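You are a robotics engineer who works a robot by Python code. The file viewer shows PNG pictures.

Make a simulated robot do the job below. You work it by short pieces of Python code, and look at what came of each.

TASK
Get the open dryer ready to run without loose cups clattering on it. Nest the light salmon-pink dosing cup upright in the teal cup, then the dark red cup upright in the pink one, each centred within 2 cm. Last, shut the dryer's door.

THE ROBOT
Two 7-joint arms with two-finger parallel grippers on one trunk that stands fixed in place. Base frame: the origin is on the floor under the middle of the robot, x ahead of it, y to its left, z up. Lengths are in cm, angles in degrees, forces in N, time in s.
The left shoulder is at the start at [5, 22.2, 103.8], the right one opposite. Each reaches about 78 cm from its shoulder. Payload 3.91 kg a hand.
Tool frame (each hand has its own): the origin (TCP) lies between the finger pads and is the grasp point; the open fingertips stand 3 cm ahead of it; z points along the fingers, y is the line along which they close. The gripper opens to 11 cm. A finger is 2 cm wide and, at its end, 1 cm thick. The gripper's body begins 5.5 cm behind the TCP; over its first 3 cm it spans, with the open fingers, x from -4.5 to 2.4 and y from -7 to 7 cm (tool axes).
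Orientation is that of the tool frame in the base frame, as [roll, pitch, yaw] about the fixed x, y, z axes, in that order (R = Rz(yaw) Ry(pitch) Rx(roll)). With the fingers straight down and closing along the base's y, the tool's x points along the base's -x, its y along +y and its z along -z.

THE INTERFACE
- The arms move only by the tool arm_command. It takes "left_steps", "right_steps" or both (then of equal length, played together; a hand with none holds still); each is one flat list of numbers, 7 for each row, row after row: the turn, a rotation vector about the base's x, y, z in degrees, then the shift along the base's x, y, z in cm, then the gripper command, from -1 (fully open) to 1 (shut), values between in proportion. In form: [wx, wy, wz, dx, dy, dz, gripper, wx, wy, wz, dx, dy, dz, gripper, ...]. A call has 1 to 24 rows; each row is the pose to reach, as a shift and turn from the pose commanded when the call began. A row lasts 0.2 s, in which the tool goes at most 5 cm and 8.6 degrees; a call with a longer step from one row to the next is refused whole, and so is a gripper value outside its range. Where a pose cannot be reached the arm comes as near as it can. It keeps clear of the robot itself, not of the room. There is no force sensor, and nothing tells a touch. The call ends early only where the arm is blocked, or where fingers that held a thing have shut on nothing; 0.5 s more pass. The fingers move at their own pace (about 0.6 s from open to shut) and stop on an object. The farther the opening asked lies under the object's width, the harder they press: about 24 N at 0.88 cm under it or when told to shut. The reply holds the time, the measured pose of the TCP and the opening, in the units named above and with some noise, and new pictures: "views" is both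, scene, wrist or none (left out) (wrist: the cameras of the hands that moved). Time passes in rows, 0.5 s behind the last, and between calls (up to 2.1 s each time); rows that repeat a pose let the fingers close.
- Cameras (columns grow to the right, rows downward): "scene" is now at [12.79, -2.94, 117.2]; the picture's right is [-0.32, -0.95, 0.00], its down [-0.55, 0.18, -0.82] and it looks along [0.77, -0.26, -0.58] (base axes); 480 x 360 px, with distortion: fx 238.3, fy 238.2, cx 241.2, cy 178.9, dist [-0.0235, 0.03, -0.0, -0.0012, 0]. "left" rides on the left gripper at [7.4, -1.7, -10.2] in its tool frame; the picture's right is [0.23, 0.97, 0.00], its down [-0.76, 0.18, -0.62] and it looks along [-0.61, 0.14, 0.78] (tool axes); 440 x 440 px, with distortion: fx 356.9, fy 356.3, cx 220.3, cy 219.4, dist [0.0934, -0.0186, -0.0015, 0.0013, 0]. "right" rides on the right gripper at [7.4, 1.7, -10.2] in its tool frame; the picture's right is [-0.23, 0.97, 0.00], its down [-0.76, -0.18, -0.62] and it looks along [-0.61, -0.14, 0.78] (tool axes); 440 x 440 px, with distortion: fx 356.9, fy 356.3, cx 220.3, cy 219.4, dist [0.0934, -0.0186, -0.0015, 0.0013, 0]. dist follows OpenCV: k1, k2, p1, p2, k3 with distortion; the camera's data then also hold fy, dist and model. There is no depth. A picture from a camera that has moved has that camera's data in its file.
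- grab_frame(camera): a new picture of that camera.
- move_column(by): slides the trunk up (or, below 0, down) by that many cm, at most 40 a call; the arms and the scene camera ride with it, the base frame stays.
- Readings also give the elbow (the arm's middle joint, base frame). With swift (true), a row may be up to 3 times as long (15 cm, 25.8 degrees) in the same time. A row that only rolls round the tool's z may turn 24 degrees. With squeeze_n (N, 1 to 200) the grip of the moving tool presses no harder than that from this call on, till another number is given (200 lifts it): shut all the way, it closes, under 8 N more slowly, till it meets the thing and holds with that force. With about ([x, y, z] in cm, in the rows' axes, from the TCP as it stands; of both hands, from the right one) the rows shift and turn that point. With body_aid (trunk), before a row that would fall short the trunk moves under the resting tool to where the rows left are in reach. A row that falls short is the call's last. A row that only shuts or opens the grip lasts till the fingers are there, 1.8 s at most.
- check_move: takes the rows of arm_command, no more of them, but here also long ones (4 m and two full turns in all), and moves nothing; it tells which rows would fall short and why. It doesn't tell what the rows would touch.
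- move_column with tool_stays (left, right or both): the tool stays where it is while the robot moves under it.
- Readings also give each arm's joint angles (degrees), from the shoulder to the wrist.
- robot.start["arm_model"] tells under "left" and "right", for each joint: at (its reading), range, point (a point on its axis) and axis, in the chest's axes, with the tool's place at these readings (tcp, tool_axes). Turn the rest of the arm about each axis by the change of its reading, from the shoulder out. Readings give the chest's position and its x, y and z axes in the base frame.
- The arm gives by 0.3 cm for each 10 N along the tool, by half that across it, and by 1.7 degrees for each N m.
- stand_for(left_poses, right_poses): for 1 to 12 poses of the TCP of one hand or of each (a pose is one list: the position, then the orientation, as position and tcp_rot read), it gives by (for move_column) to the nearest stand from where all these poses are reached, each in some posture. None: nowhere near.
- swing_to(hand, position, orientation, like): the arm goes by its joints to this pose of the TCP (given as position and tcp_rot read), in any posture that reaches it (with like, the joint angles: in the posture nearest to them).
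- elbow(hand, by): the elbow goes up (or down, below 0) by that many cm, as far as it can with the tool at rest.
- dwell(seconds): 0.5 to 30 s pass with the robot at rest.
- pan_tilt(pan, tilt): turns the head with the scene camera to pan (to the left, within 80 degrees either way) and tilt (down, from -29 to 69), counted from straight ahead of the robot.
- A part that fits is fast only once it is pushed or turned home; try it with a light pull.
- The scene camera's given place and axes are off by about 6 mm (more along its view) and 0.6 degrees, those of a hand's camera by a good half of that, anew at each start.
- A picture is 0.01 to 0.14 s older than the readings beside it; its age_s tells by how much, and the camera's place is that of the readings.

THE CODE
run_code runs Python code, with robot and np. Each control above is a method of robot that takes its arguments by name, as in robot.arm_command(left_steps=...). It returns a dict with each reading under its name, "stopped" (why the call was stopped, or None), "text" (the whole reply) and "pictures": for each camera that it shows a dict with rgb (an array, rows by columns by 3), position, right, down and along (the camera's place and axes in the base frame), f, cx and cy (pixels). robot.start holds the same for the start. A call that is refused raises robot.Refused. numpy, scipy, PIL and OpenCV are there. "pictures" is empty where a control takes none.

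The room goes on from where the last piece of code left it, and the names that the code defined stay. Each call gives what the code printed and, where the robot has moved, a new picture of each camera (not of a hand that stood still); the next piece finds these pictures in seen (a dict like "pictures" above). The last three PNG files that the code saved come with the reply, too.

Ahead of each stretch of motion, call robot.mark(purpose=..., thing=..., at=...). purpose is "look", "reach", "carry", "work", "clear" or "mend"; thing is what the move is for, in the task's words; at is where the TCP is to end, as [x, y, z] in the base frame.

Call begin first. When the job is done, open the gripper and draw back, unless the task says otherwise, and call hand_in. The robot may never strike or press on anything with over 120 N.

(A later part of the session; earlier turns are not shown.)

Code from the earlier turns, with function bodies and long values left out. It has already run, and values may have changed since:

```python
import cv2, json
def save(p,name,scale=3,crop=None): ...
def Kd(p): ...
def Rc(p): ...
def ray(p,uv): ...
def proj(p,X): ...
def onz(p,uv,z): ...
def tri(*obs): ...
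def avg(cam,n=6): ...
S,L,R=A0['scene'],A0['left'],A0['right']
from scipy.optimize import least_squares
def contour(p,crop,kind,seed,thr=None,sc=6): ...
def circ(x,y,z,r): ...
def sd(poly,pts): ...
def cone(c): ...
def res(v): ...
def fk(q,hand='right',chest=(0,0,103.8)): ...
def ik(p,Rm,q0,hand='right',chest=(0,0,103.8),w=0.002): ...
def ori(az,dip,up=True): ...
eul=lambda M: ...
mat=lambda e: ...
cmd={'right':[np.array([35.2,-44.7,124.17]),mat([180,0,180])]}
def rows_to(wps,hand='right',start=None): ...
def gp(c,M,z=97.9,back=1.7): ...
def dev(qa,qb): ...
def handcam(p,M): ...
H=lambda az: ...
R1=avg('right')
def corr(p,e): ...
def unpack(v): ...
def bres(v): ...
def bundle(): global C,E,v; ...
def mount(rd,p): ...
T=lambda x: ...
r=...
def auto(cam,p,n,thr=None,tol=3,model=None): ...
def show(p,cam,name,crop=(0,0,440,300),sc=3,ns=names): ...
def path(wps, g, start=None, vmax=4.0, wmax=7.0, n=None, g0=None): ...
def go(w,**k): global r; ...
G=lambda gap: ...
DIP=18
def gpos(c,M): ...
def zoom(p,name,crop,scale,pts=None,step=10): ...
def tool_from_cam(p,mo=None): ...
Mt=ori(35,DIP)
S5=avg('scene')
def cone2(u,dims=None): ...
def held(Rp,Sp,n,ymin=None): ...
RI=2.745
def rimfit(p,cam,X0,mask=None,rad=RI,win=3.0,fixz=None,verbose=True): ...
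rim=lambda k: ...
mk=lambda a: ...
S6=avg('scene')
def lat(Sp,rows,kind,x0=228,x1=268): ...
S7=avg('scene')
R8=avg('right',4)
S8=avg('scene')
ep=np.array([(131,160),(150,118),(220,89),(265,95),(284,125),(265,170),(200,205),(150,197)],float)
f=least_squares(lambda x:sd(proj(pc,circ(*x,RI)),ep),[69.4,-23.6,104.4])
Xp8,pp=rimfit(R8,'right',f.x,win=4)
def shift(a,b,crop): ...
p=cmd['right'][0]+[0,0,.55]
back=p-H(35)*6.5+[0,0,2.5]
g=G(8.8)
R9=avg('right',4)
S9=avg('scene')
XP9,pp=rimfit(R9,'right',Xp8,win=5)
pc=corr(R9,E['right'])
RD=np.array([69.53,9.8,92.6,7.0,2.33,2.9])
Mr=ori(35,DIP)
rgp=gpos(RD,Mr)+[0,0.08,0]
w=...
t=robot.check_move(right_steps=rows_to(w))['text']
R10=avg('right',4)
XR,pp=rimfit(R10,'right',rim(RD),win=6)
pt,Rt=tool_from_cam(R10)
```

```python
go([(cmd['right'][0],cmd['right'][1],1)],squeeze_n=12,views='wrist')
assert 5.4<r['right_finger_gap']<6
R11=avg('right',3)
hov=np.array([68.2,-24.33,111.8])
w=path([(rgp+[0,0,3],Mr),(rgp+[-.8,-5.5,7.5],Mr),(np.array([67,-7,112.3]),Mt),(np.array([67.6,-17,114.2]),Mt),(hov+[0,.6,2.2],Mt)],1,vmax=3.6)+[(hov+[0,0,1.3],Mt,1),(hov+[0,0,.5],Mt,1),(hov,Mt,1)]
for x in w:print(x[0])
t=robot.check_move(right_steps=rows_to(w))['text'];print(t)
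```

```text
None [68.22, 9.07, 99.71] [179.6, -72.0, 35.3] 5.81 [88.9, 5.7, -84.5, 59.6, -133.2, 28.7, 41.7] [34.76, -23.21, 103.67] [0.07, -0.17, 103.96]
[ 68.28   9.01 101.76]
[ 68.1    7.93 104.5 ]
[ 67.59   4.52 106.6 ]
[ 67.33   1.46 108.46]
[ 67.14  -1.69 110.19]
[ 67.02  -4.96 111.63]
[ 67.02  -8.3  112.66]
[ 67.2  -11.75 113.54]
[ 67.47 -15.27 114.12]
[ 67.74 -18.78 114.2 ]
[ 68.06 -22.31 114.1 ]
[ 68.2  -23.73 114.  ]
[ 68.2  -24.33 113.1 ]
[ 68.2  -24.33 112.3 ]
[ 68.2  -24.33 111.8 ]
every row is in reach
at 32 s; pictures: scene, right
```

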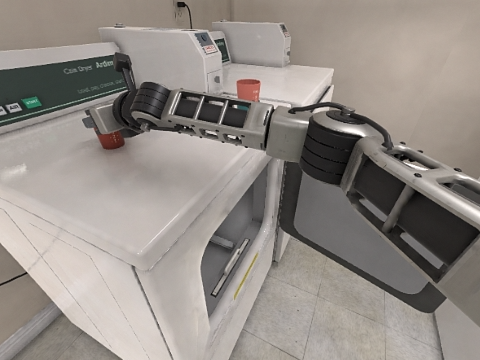

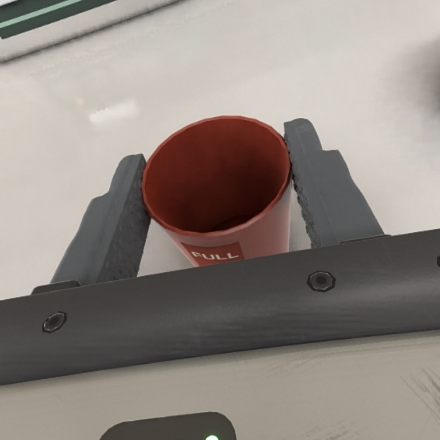

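```python
robot.mark(purpose='carry',thing='dark red cup',at=[68.2,-24.3,108.7])
go(w,views='both')
R12=avg('right',5);S12=avg('scene');r12=r
pt,Rt=tool_from_cam(R12);print(pt,pt-cmd['right'][0],eul(Rt))
XR12,pp=rimfit(R12,'right',pt+Rt@[.41,0,1.4],win=5)
pc=corr(R12,E['right'])
zoom(S12,'a.png',(220,40,280,115),13)
zoom(R12,'b.png',(170,205,320,280),8,np.r_[proj(pc,circ(XR12[0],XR12[1],104.2,2.9))])
print(lat(S12,range(62,102,3),'red'))
save(np.hstack([R10['rgb'][105:275,135:305],R12['rgb'][105:275,135:305]]),'c.png',4)
```

```text
None [68.14, -24.32, 111.78] [179.6, -72.0, 35.3] 5.81 [93.4, 43.3, -66.2, 63.9, -78.0, 45.1, -20.9] [27.98, -41.24, 105.96] [0.07, -0.17, 103.92]
[ 68.19 -24.3  111.95] [-0.01  0.03  0.15] [179.89 -72.22  35.14]
[ 69.45 -23.43 111.91] 72 0.86
[[ 62.   248.    22.7 ]
 [ 65.   247.95  22.2 ]
 [ 68.   247.9   21.3 ]
 [ 71.   247.95  20.8 ]
 [ 74.   247.85  20.2 ]
 [ 77.   247.7   19.3 ]
 [ 80.   247.8   18.7 ]
 [ 83.   248.    24.7 ]
 [ 86.   247.85  23.2 ]
 [ 89.   247.85  22.6 ]
 [ 92.   247.7   21.9 ]
 [ 95.   247.8   21.3 ]
 [ 98.   247.75  20.4 ]
 [101.   247.75  18.2 ]]
at 36 s; pictures: scene, right, a.png, b.png, c.png
```

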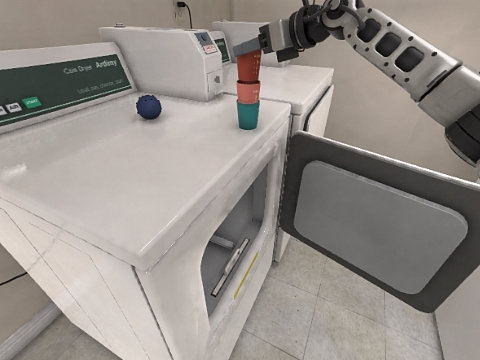

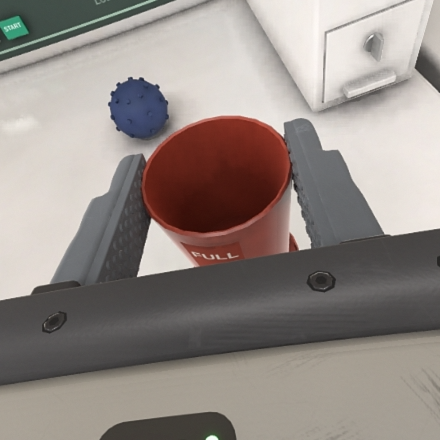

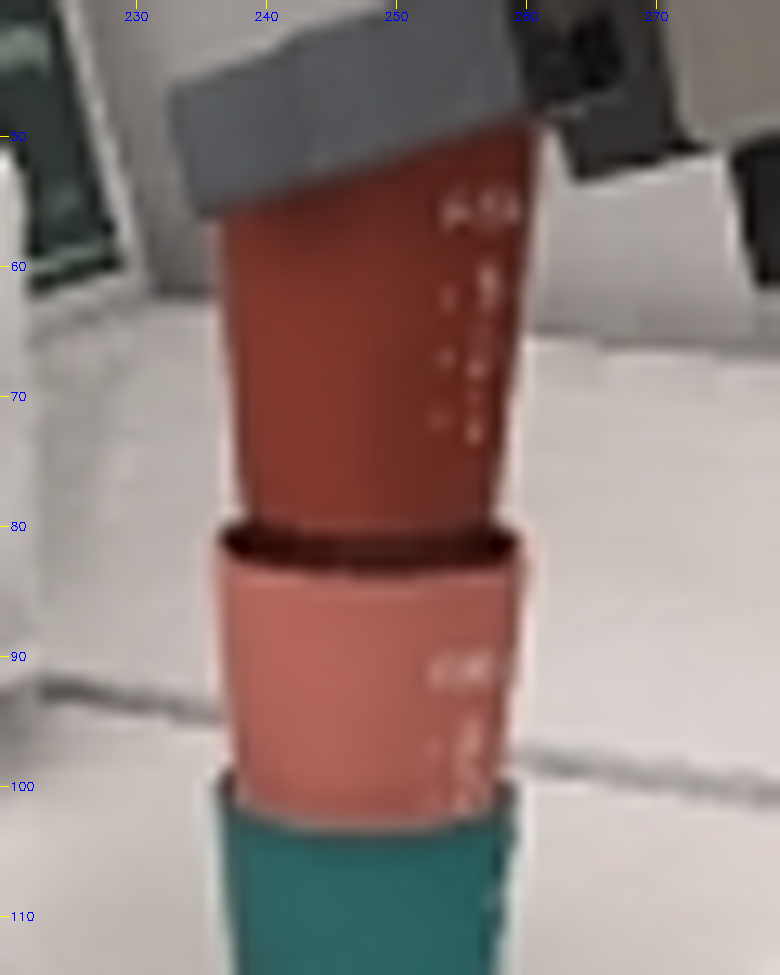

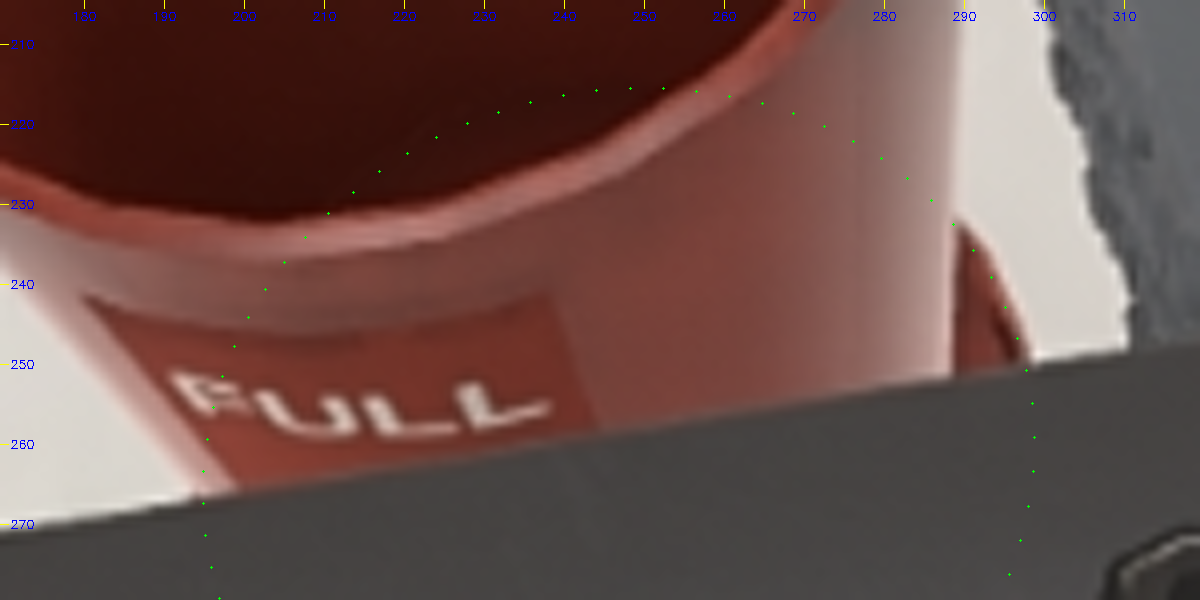

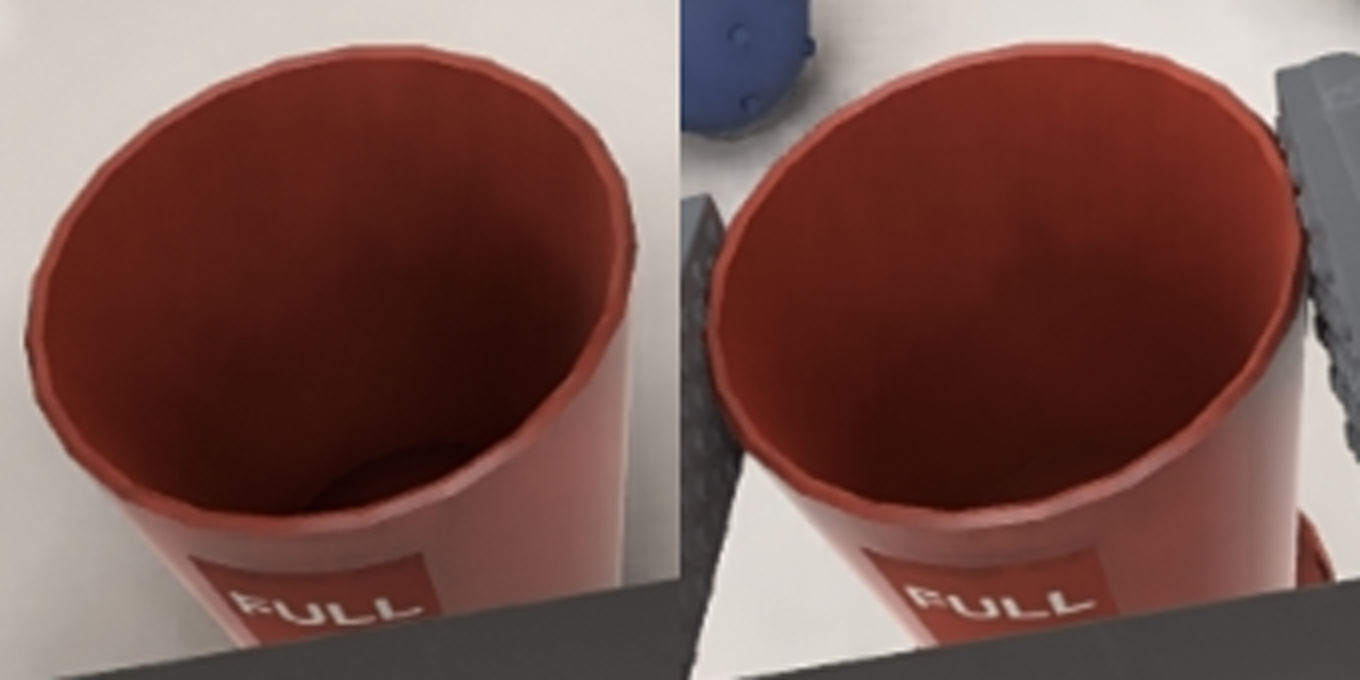

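```python
p=cmd['right'][0]+[0.01,-0.03,0]
go([(p+[0,0,-dz],Mt,1) for dz in [.5,1.1,1.7]],views='both')
R13=avg('right',3);S13=avg('scene',4)
pt,Rt=tool_from_cam(R13);print(pt,pt-cmd['right'][0],eul(Rt))
zoom(S13,'a.png',(220,45,280,135),11)
print(lat(S13,range(68,102,3),'red'))
save(np.hstack([R12['rgb'][105:275,135:305],R13['rgb'][105:275,135:305]]),'c.png',4)
```

```text
None [68.21, -24.27, 110.05] [179.8, -72.1, 35.2] 5.81 [91.2, 44.2, -66.2, 65.3, -78.0, 43.3, -21.3] [27.8, -41.52, 105.09] [0.07, -0.17, 103.92]
[ 68.33 -24.46 110.13] [ 0.12 -0.1   0.03] [179.87 -72.22  35.13]
[[ 68.   247.95  22.8 ]
 [ 71.   247.9   22.1 ]
 [ 74.   247.75  21.2 ]
 [ 77.   247.8   20.7 ]
 [ 80.   247.8   21.1 ]
 [ 83.   247.95  24.  ]
 [ 86.   247.8   23.1 ]
 [ 89.   247.8   22.5 ]
 [ 92.   247.65  21.8 ]
 [ 95.   247.75  21.2 ]
 [ 98.   247.75  20.4 ]
 [101.   247.75  18.2 ]]
at 37 s; pictures: scene, right, a.png, c.png
```

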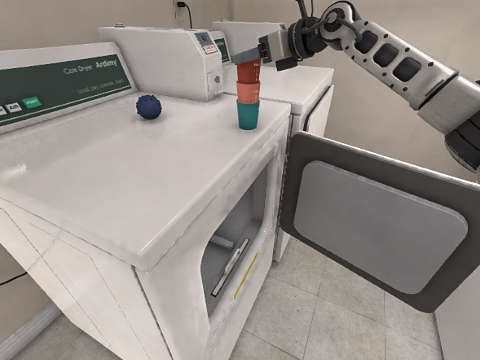

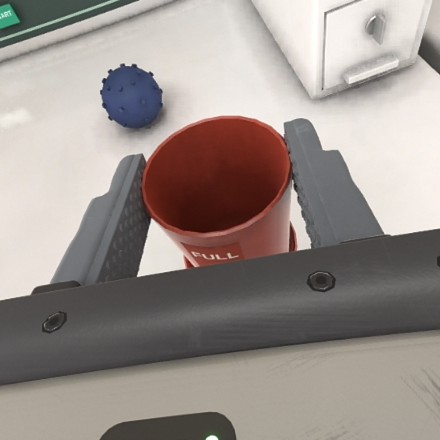

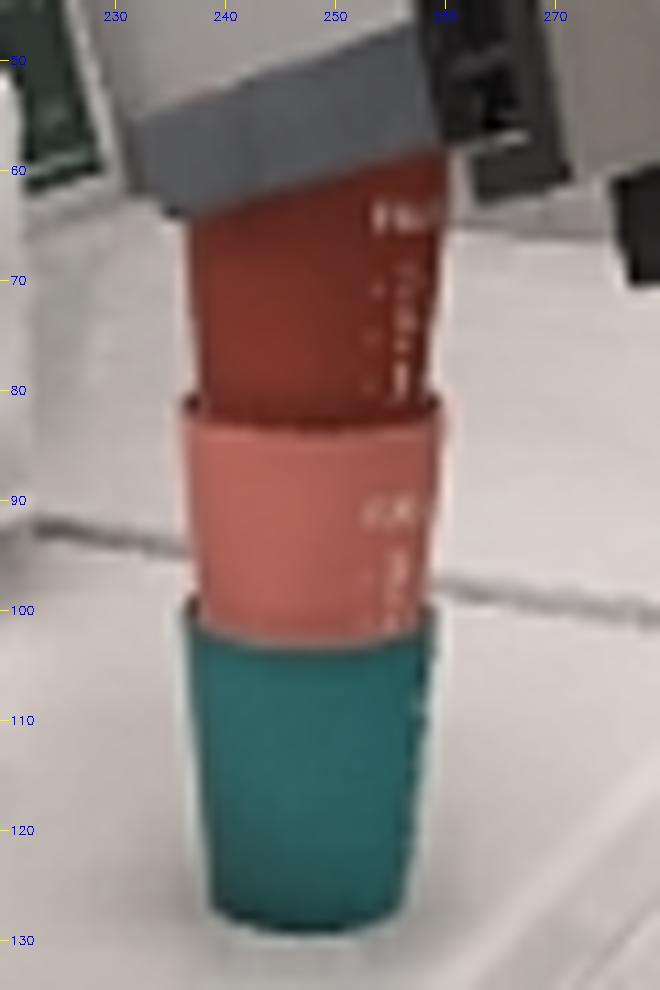

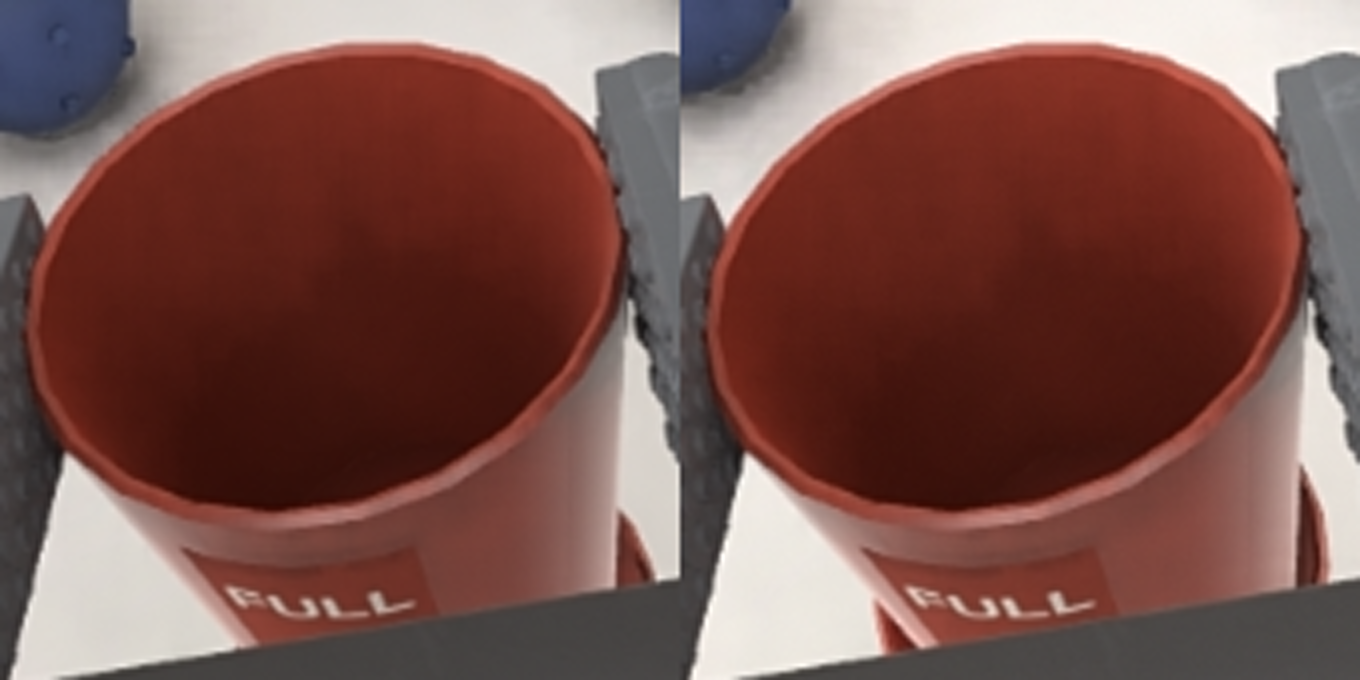

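```python
p=cmd['right'][0].copy()
go([(p+[0,0,-dz],Mt,1) for dz in [.7,1.3,1.7]],views='both')
R14=avg('right',3);S14=avg('scene',4)
pt,Rt=tool_from_cam(R14);print(pt,pt-cmd['right'][0],eul(Rt))
zoom(S14,'a.png',(220,45,280,135),11)
save(np.hstack([R13['rgb'][105:275,135:305],R14['rgb'][105:275,135:305]]),'c.png',4)
```

```text
None [68.16, -24.31, 108.7] [179.4, -72.6, 35.5] 5.81 [90.7, 45.4, -68.5, 66.8, -76.4, 40.6, -22.0] [27.22, -42.46, 104.55] [0.03, 0.08, 103.85]
[ 68.24 -24.44 108.86] [ 0.03 -0.08  0.46] [179.35 -72.48  35.62]
at 37 s; pictures: scene, right, a.png, c.png
```

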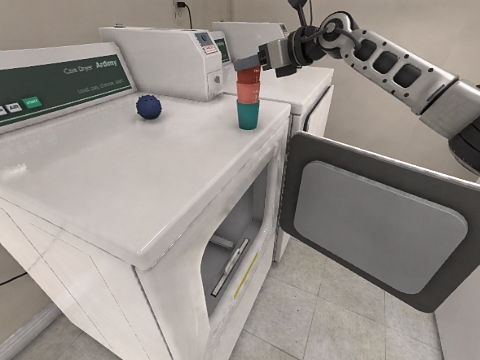

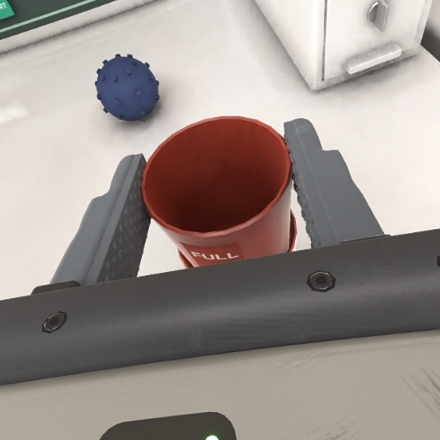

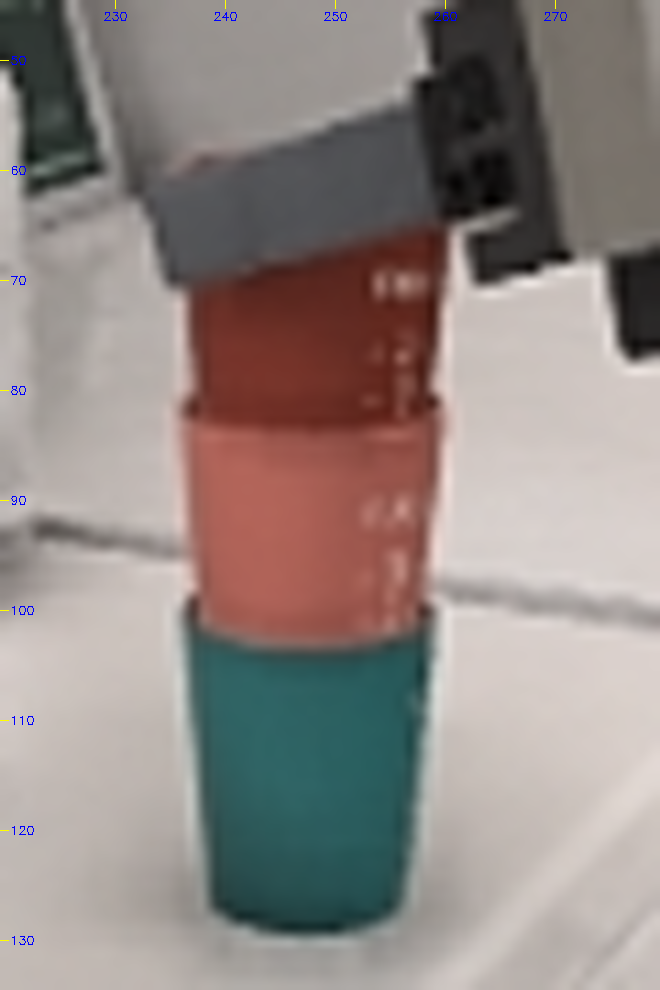

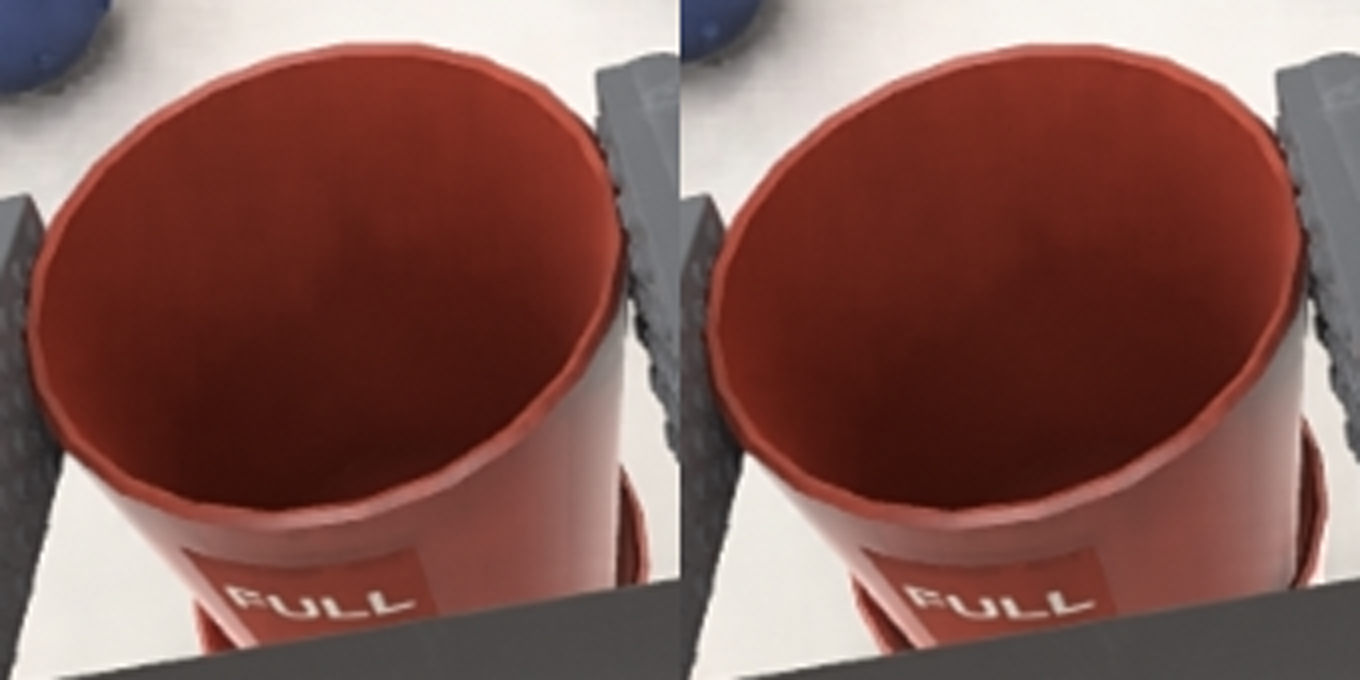

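```python
p=cmd['right'][0]+[0,0,.3]
back=p-H(35)*9+[0,0,2]
robot.mark(purpose='clear',thing='dark red cup',at=back.tolist())
g=G(9)
go([(p,Mt,g),(p,Mt,g)]+path([(back,Mt)],g,start=(p,Mt),vmax=3.6),views='both')
R15=avg('right',4);S15=avg('scene',4)
save(R15,'a.png',2.5)
robot.mark(purpose='look',thing="dryer's door",at=back.tolist())
r=robot.pan_tilt(pan=-50,tilt=44);print(r['text'])
S16=avg('scene');zoom(S16,'b.png',(0,0,480,360),3,None,20)
```

```text
None [60.79, -29.67, 110.72] [179.6, -71.7, 35.2] 9.02 [90.6, 61.3, -65.9, 82.9, -74.1, 44.8, -18.1] [20.84, -47.4, 104.63] [0.07, 0.07, 103.84]
time_s: 40.4
left_position: [34.07, 0.06, 122.54]
left_tcp_rot: [-179.9, 0.0, -180.0]
left_finger_gap: 10.99
left_joint angles: [143.8, 4.8, -92.8, 60.8, 139.0, -115.3, 66.2]
left_elbow: [22.93, 22.61, 127.74]
right_position: [60.81, -29.65, 110.71]
right_tcp_rot: [179.8, -71.8, 35.2]
right_finger_gap: 9.02
right_joint angles: [90.6, 61.2, -65.8, 82.8, -74.0, 44.8, -18.2]
right_elbow: [21.01, -47.5, 104.81]
trunk travel left (down, up): [-28.0, 20.2]
chest position: [0.07, 0.07, 103.84]
chest axes: [[1.0, 0.0, 0.0], [0.0, 1.0, 0.0], [0.0, 0.0, 1.0]]
head pan, tilt: [-49.9, 43.9]
at 40 s; pictures: scene, right, a.png, b.png
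```

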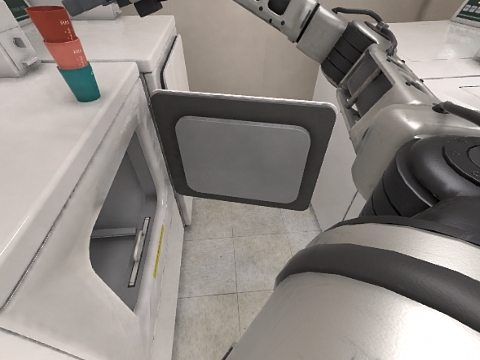

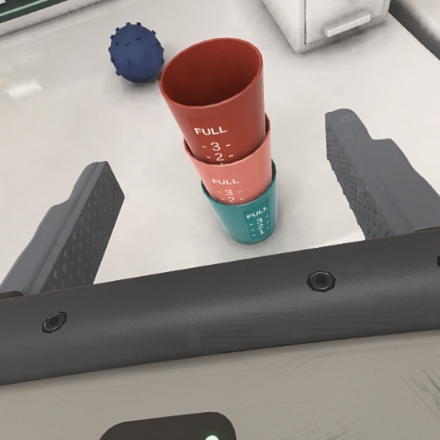

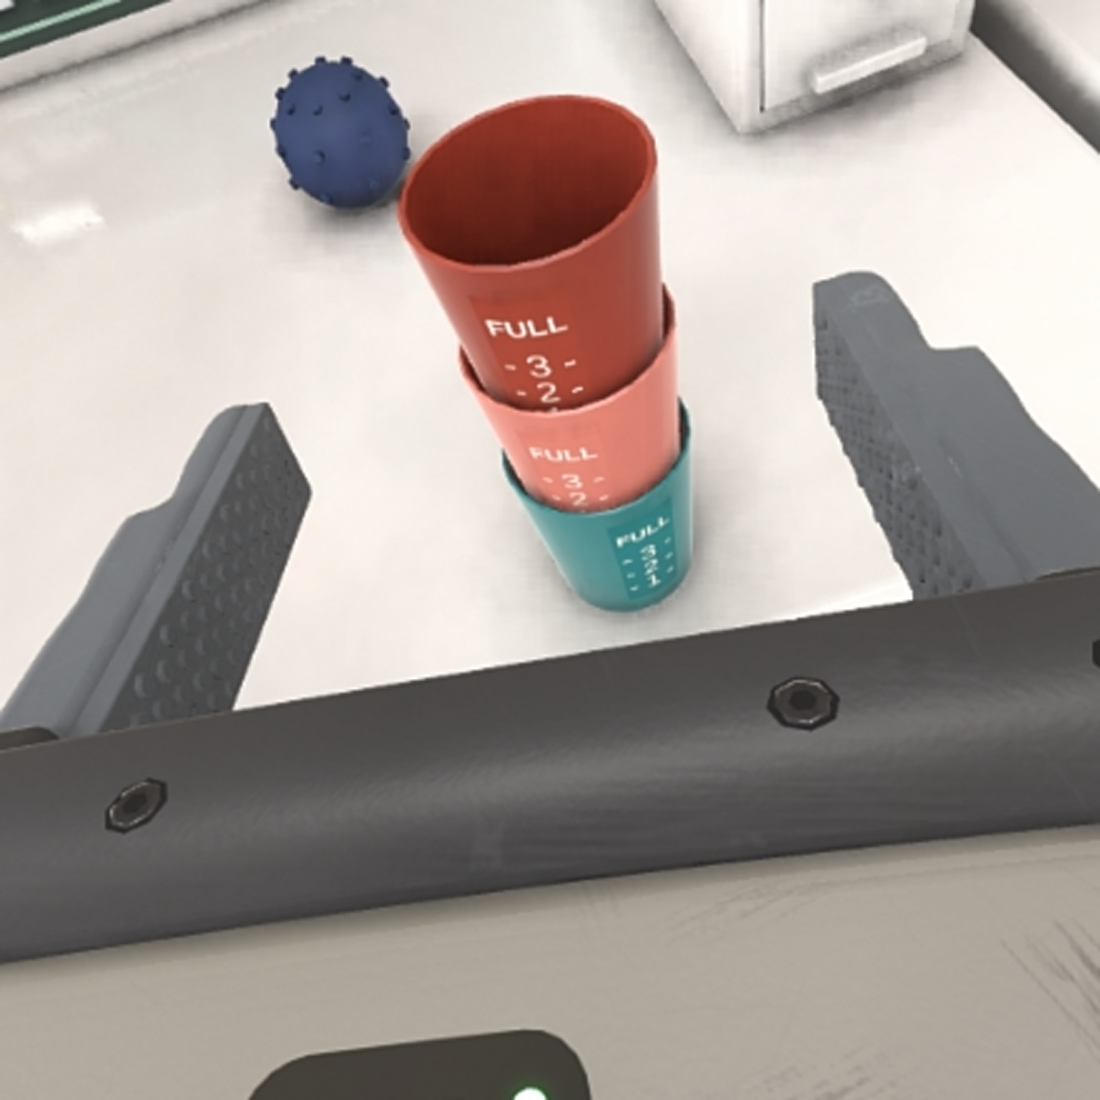

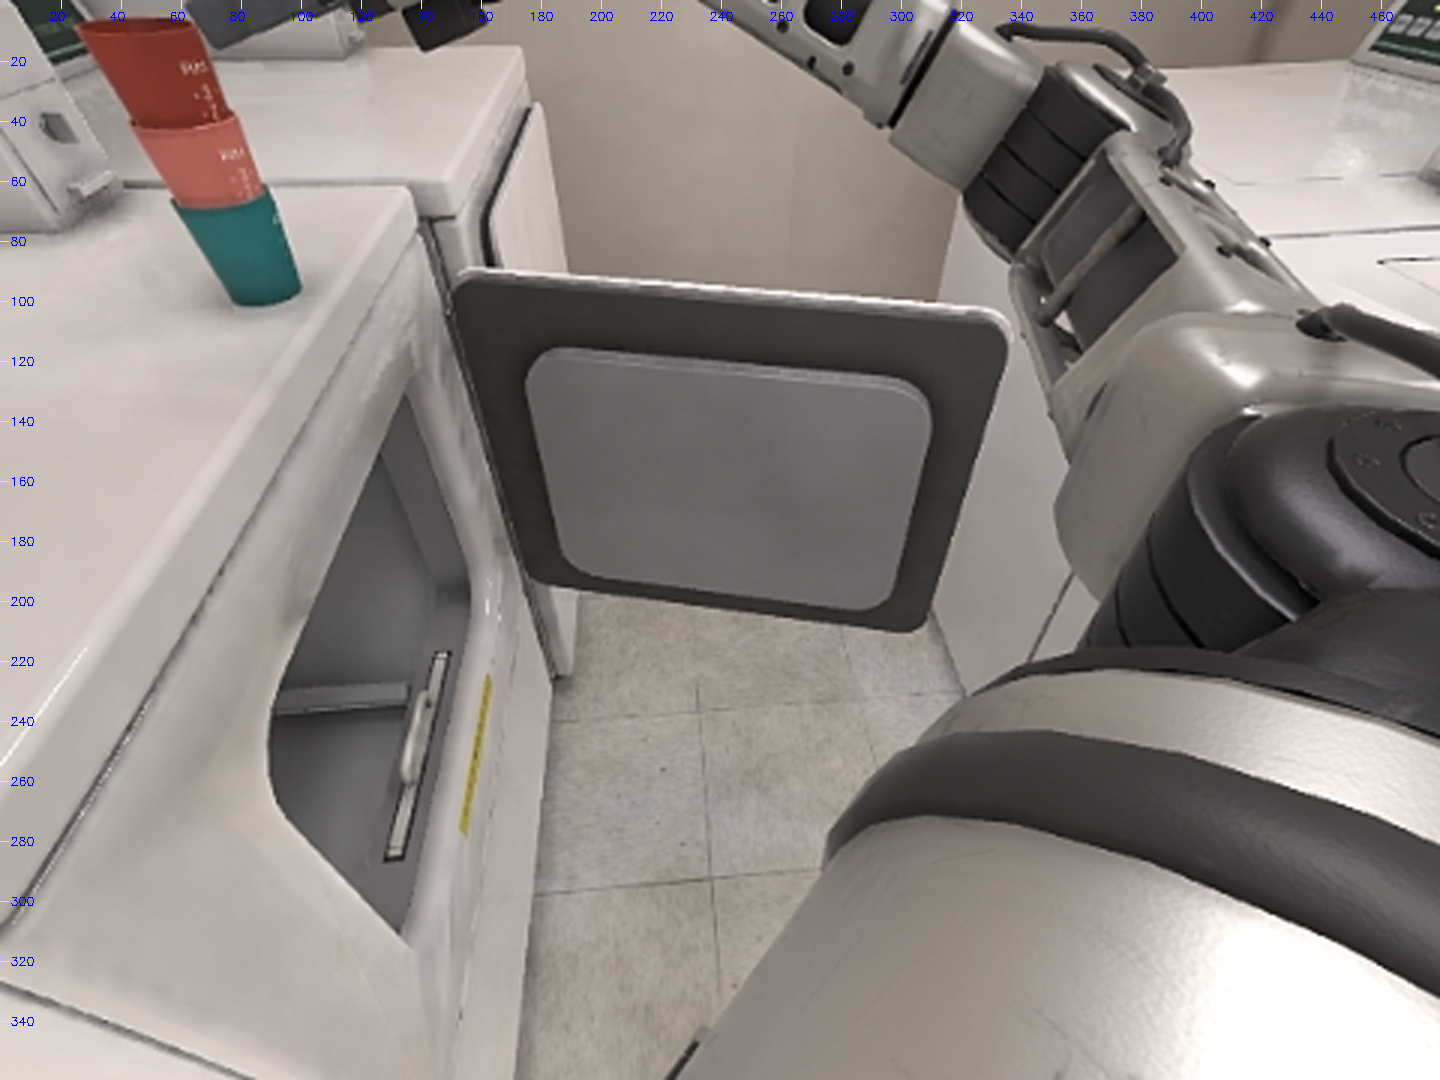

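```python
zoom(R,'a.png',(200,120,340,270),7)
zoom(S16,'b.png',(125,60,205,205),7)
zoom(R,'c.png',(0,0,140,140),7)
```

```text
at 40 s; pictures: a.png, b.png, c.png
```

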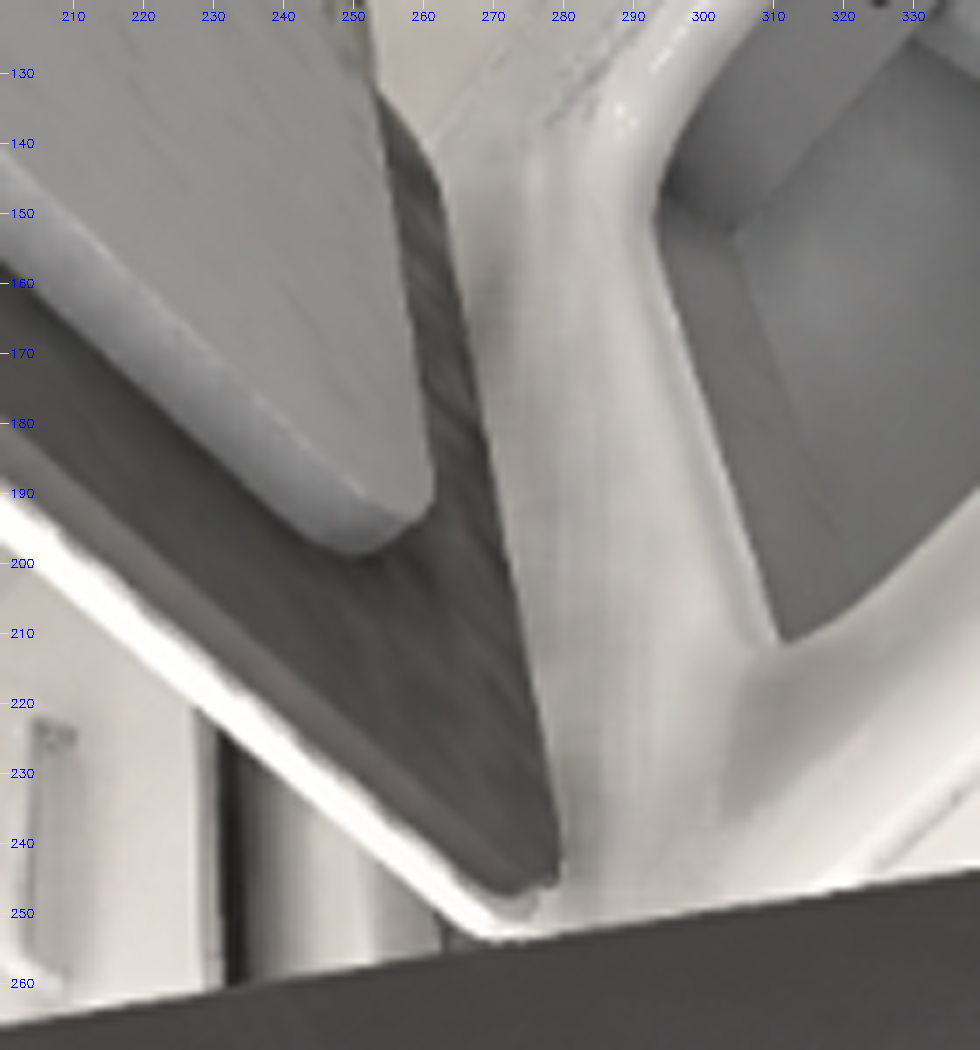

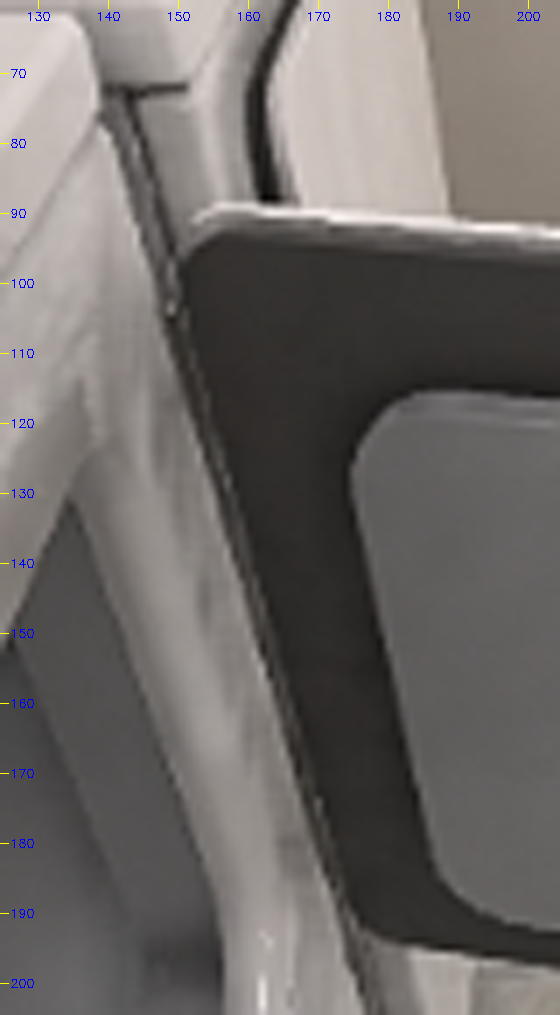

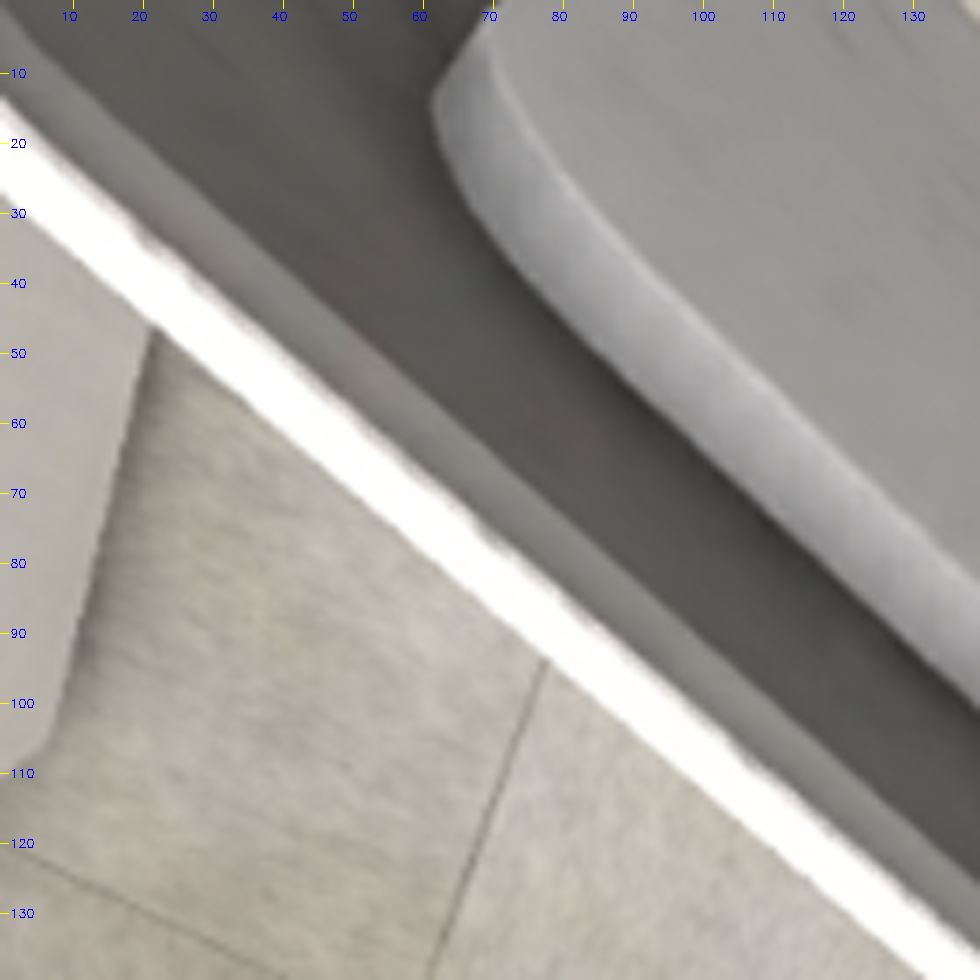

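```python
Sc,Rc0,S16c,Lc,R1c=corr(S,E['scene']),corr(R,E['right']),corr(S16,E['scene']),corr(L,E['left']),corr(R1,E['right'])
def hline(obsl,x0):
    def rs(x):
        n=np.array([-np.sin(np.radians(x[0])),np.cos(np.radians(x[0])),0])
        return [onz(p,uv,x[2])@n-x[1] for p,uv in obsl]
    f=least_squares(rs,x0);return f.x,f.fun
outer=[(Rc0,(0,27.5)),(Rc0,(78,93.5)),(Rc0,(131,139)),(Rc0,(200,197.5)),(Rc0,(263,250.5)),(S16c,(160,88.4)),(S16c,(200,91.3)),(S16c,(300,99.2)),(Sc,(400,159)),(Sc,(470,180.5))]
print('outer',hline(outer,[30,-76,85]))
inner=[(Rc0,(20,19.5)),(Rc0,(70,64.5)),(Rc0,(130,117.5)),(Rc0,(200,179.5)),(Rc0,(260,235)),(S16c,(160,93)),(S16c,(200,96)),(S16c,(300,104.7))]
print('inner',hline(inner,[30,-76,85]))
def vline(obsl,x0):
    def rs(x):
        o=[]
        for p,uv in obsl:
            d=ray(p,uv)[:2];d/=np.linalg.norm(d);e=x-p['position'][:2];o.append(d[0]*e[1]-d[1]*e[0])
        return o
    f=least_squares(rs,x0);return f.x,f.fun
print('hinge side',vline([(Rc0,(263,150)),(Rc0,(272,200)),(Rc0,(279,240)),(S16c,(152,110)),(S16c,(162.5,150)),(S16c,(173.5,186))],[76,-43]))
for uv in [(152,93),(336,107)]: print('top corner',onz(S16c,uv,86.5))
for uv in [(335.5,120),(322,163),(309.5,203)]:
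    d=ray(S16c,uv);print('free edge az',np.degrees(np.arctan2(d[1],d[0])),S16c['position'])
print('yellow',tri((Sc,(704/3,894/3)),(Rc0,(934/2.5,40/2.5)))[0],tri((Sc,(771/3,759/3)),(Rc0,(784/2.5,235/2.5)))[0])
print('dryer foot',[onz(S16c,uv,0) for uv in [(184,230),(178,295),(172,357)]])
print('washer foot',[onz(S16c,uv,0) for uv in [(311,204),(321,231)]],[onz(Rc0,uv,0) for uv in [(21,47),(7,106)]])
print('seam',hline([(S16c,(10,297)),(S16c,(80,183)),(S16c,(137,79)),(R1c,(80,281.5)),(R1c,(200,259)),(R1c,(370,227))],[-45,27,89]))
print('top edge',[onz(Sc,uv,92.6) for uv in [(141,251),(210,201),(289,104)]])
print('washer top',[onz(S16c,uv,92) for uv in [(390,22),(450,20),(430,78),(478,75)]])
zoom(R1,'a.png',(60,180,400,300),4,None,20)
```

```text
outer (array([ 30.13, -77.06,  85.81]), array([ 0.06,  0.08, -0.01, -0.06, -0.07,  0.18,  0.1 ,  0.19, -0.41,
       -0.06]))
inner (array([ 29.51, -74.81,  85.15]), array([-0.03, -0.03,  0.07,  0.15, -0.16,  0.11, -0.1 , -0.01]))
hinge side (array([ 77.94, -42.03]), array([-0.06, -0.02,  0.08,  0.12, -0.18,  0.06]))
top corner [ 72.84 -40.98  86.5 ]
top corner [ 28.05 -67.51  86.5 ]
free edge az -73.92426569777714 [  9.54  -6.34 116.86]
free edge az -73.84669970866027 [  9.54  -6.34 116.86]
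free edge az -73.7895461086068 [  9.54  -6.34 116.86]
yellow [ 51.72 -13.37  41.53] [ 66.04 -26.94  41.12]
dryer foot [array([ 85.07, -44.54,   0.  ]), array([ 59.34, -19.2 ,   0.  ]), array([42.54, -2.63,  0.  ])]
washer foot [array([  38.34, -109.2 ,   -0.  ]), array([ 24.16, -94.81,   0.  ])] [array([  45.02, -116.44,    0.  ]), array([  62.03, -133.29,    0.  ])]
seam (array([-44.48,  27.53,  87.63]), array([ 0.23, -0.23, -0.06, -0.17, -0.04,  0.26]))
top edge [array([35.35,  3.48, 92.6 ]), array([42.26, -7.2 , 92.6 ]), array([ 82.21, -42.7 ,  92.6 ])]
washer top [array([  40.39, -149.94,   92.  ]), array([  20.04, -166.89,   92.  ]), array([ 12.42, -87.46,  92.  ]), array([  3.36, -96.63,  92.  ])]
at 40 s; pictures: a.png
```

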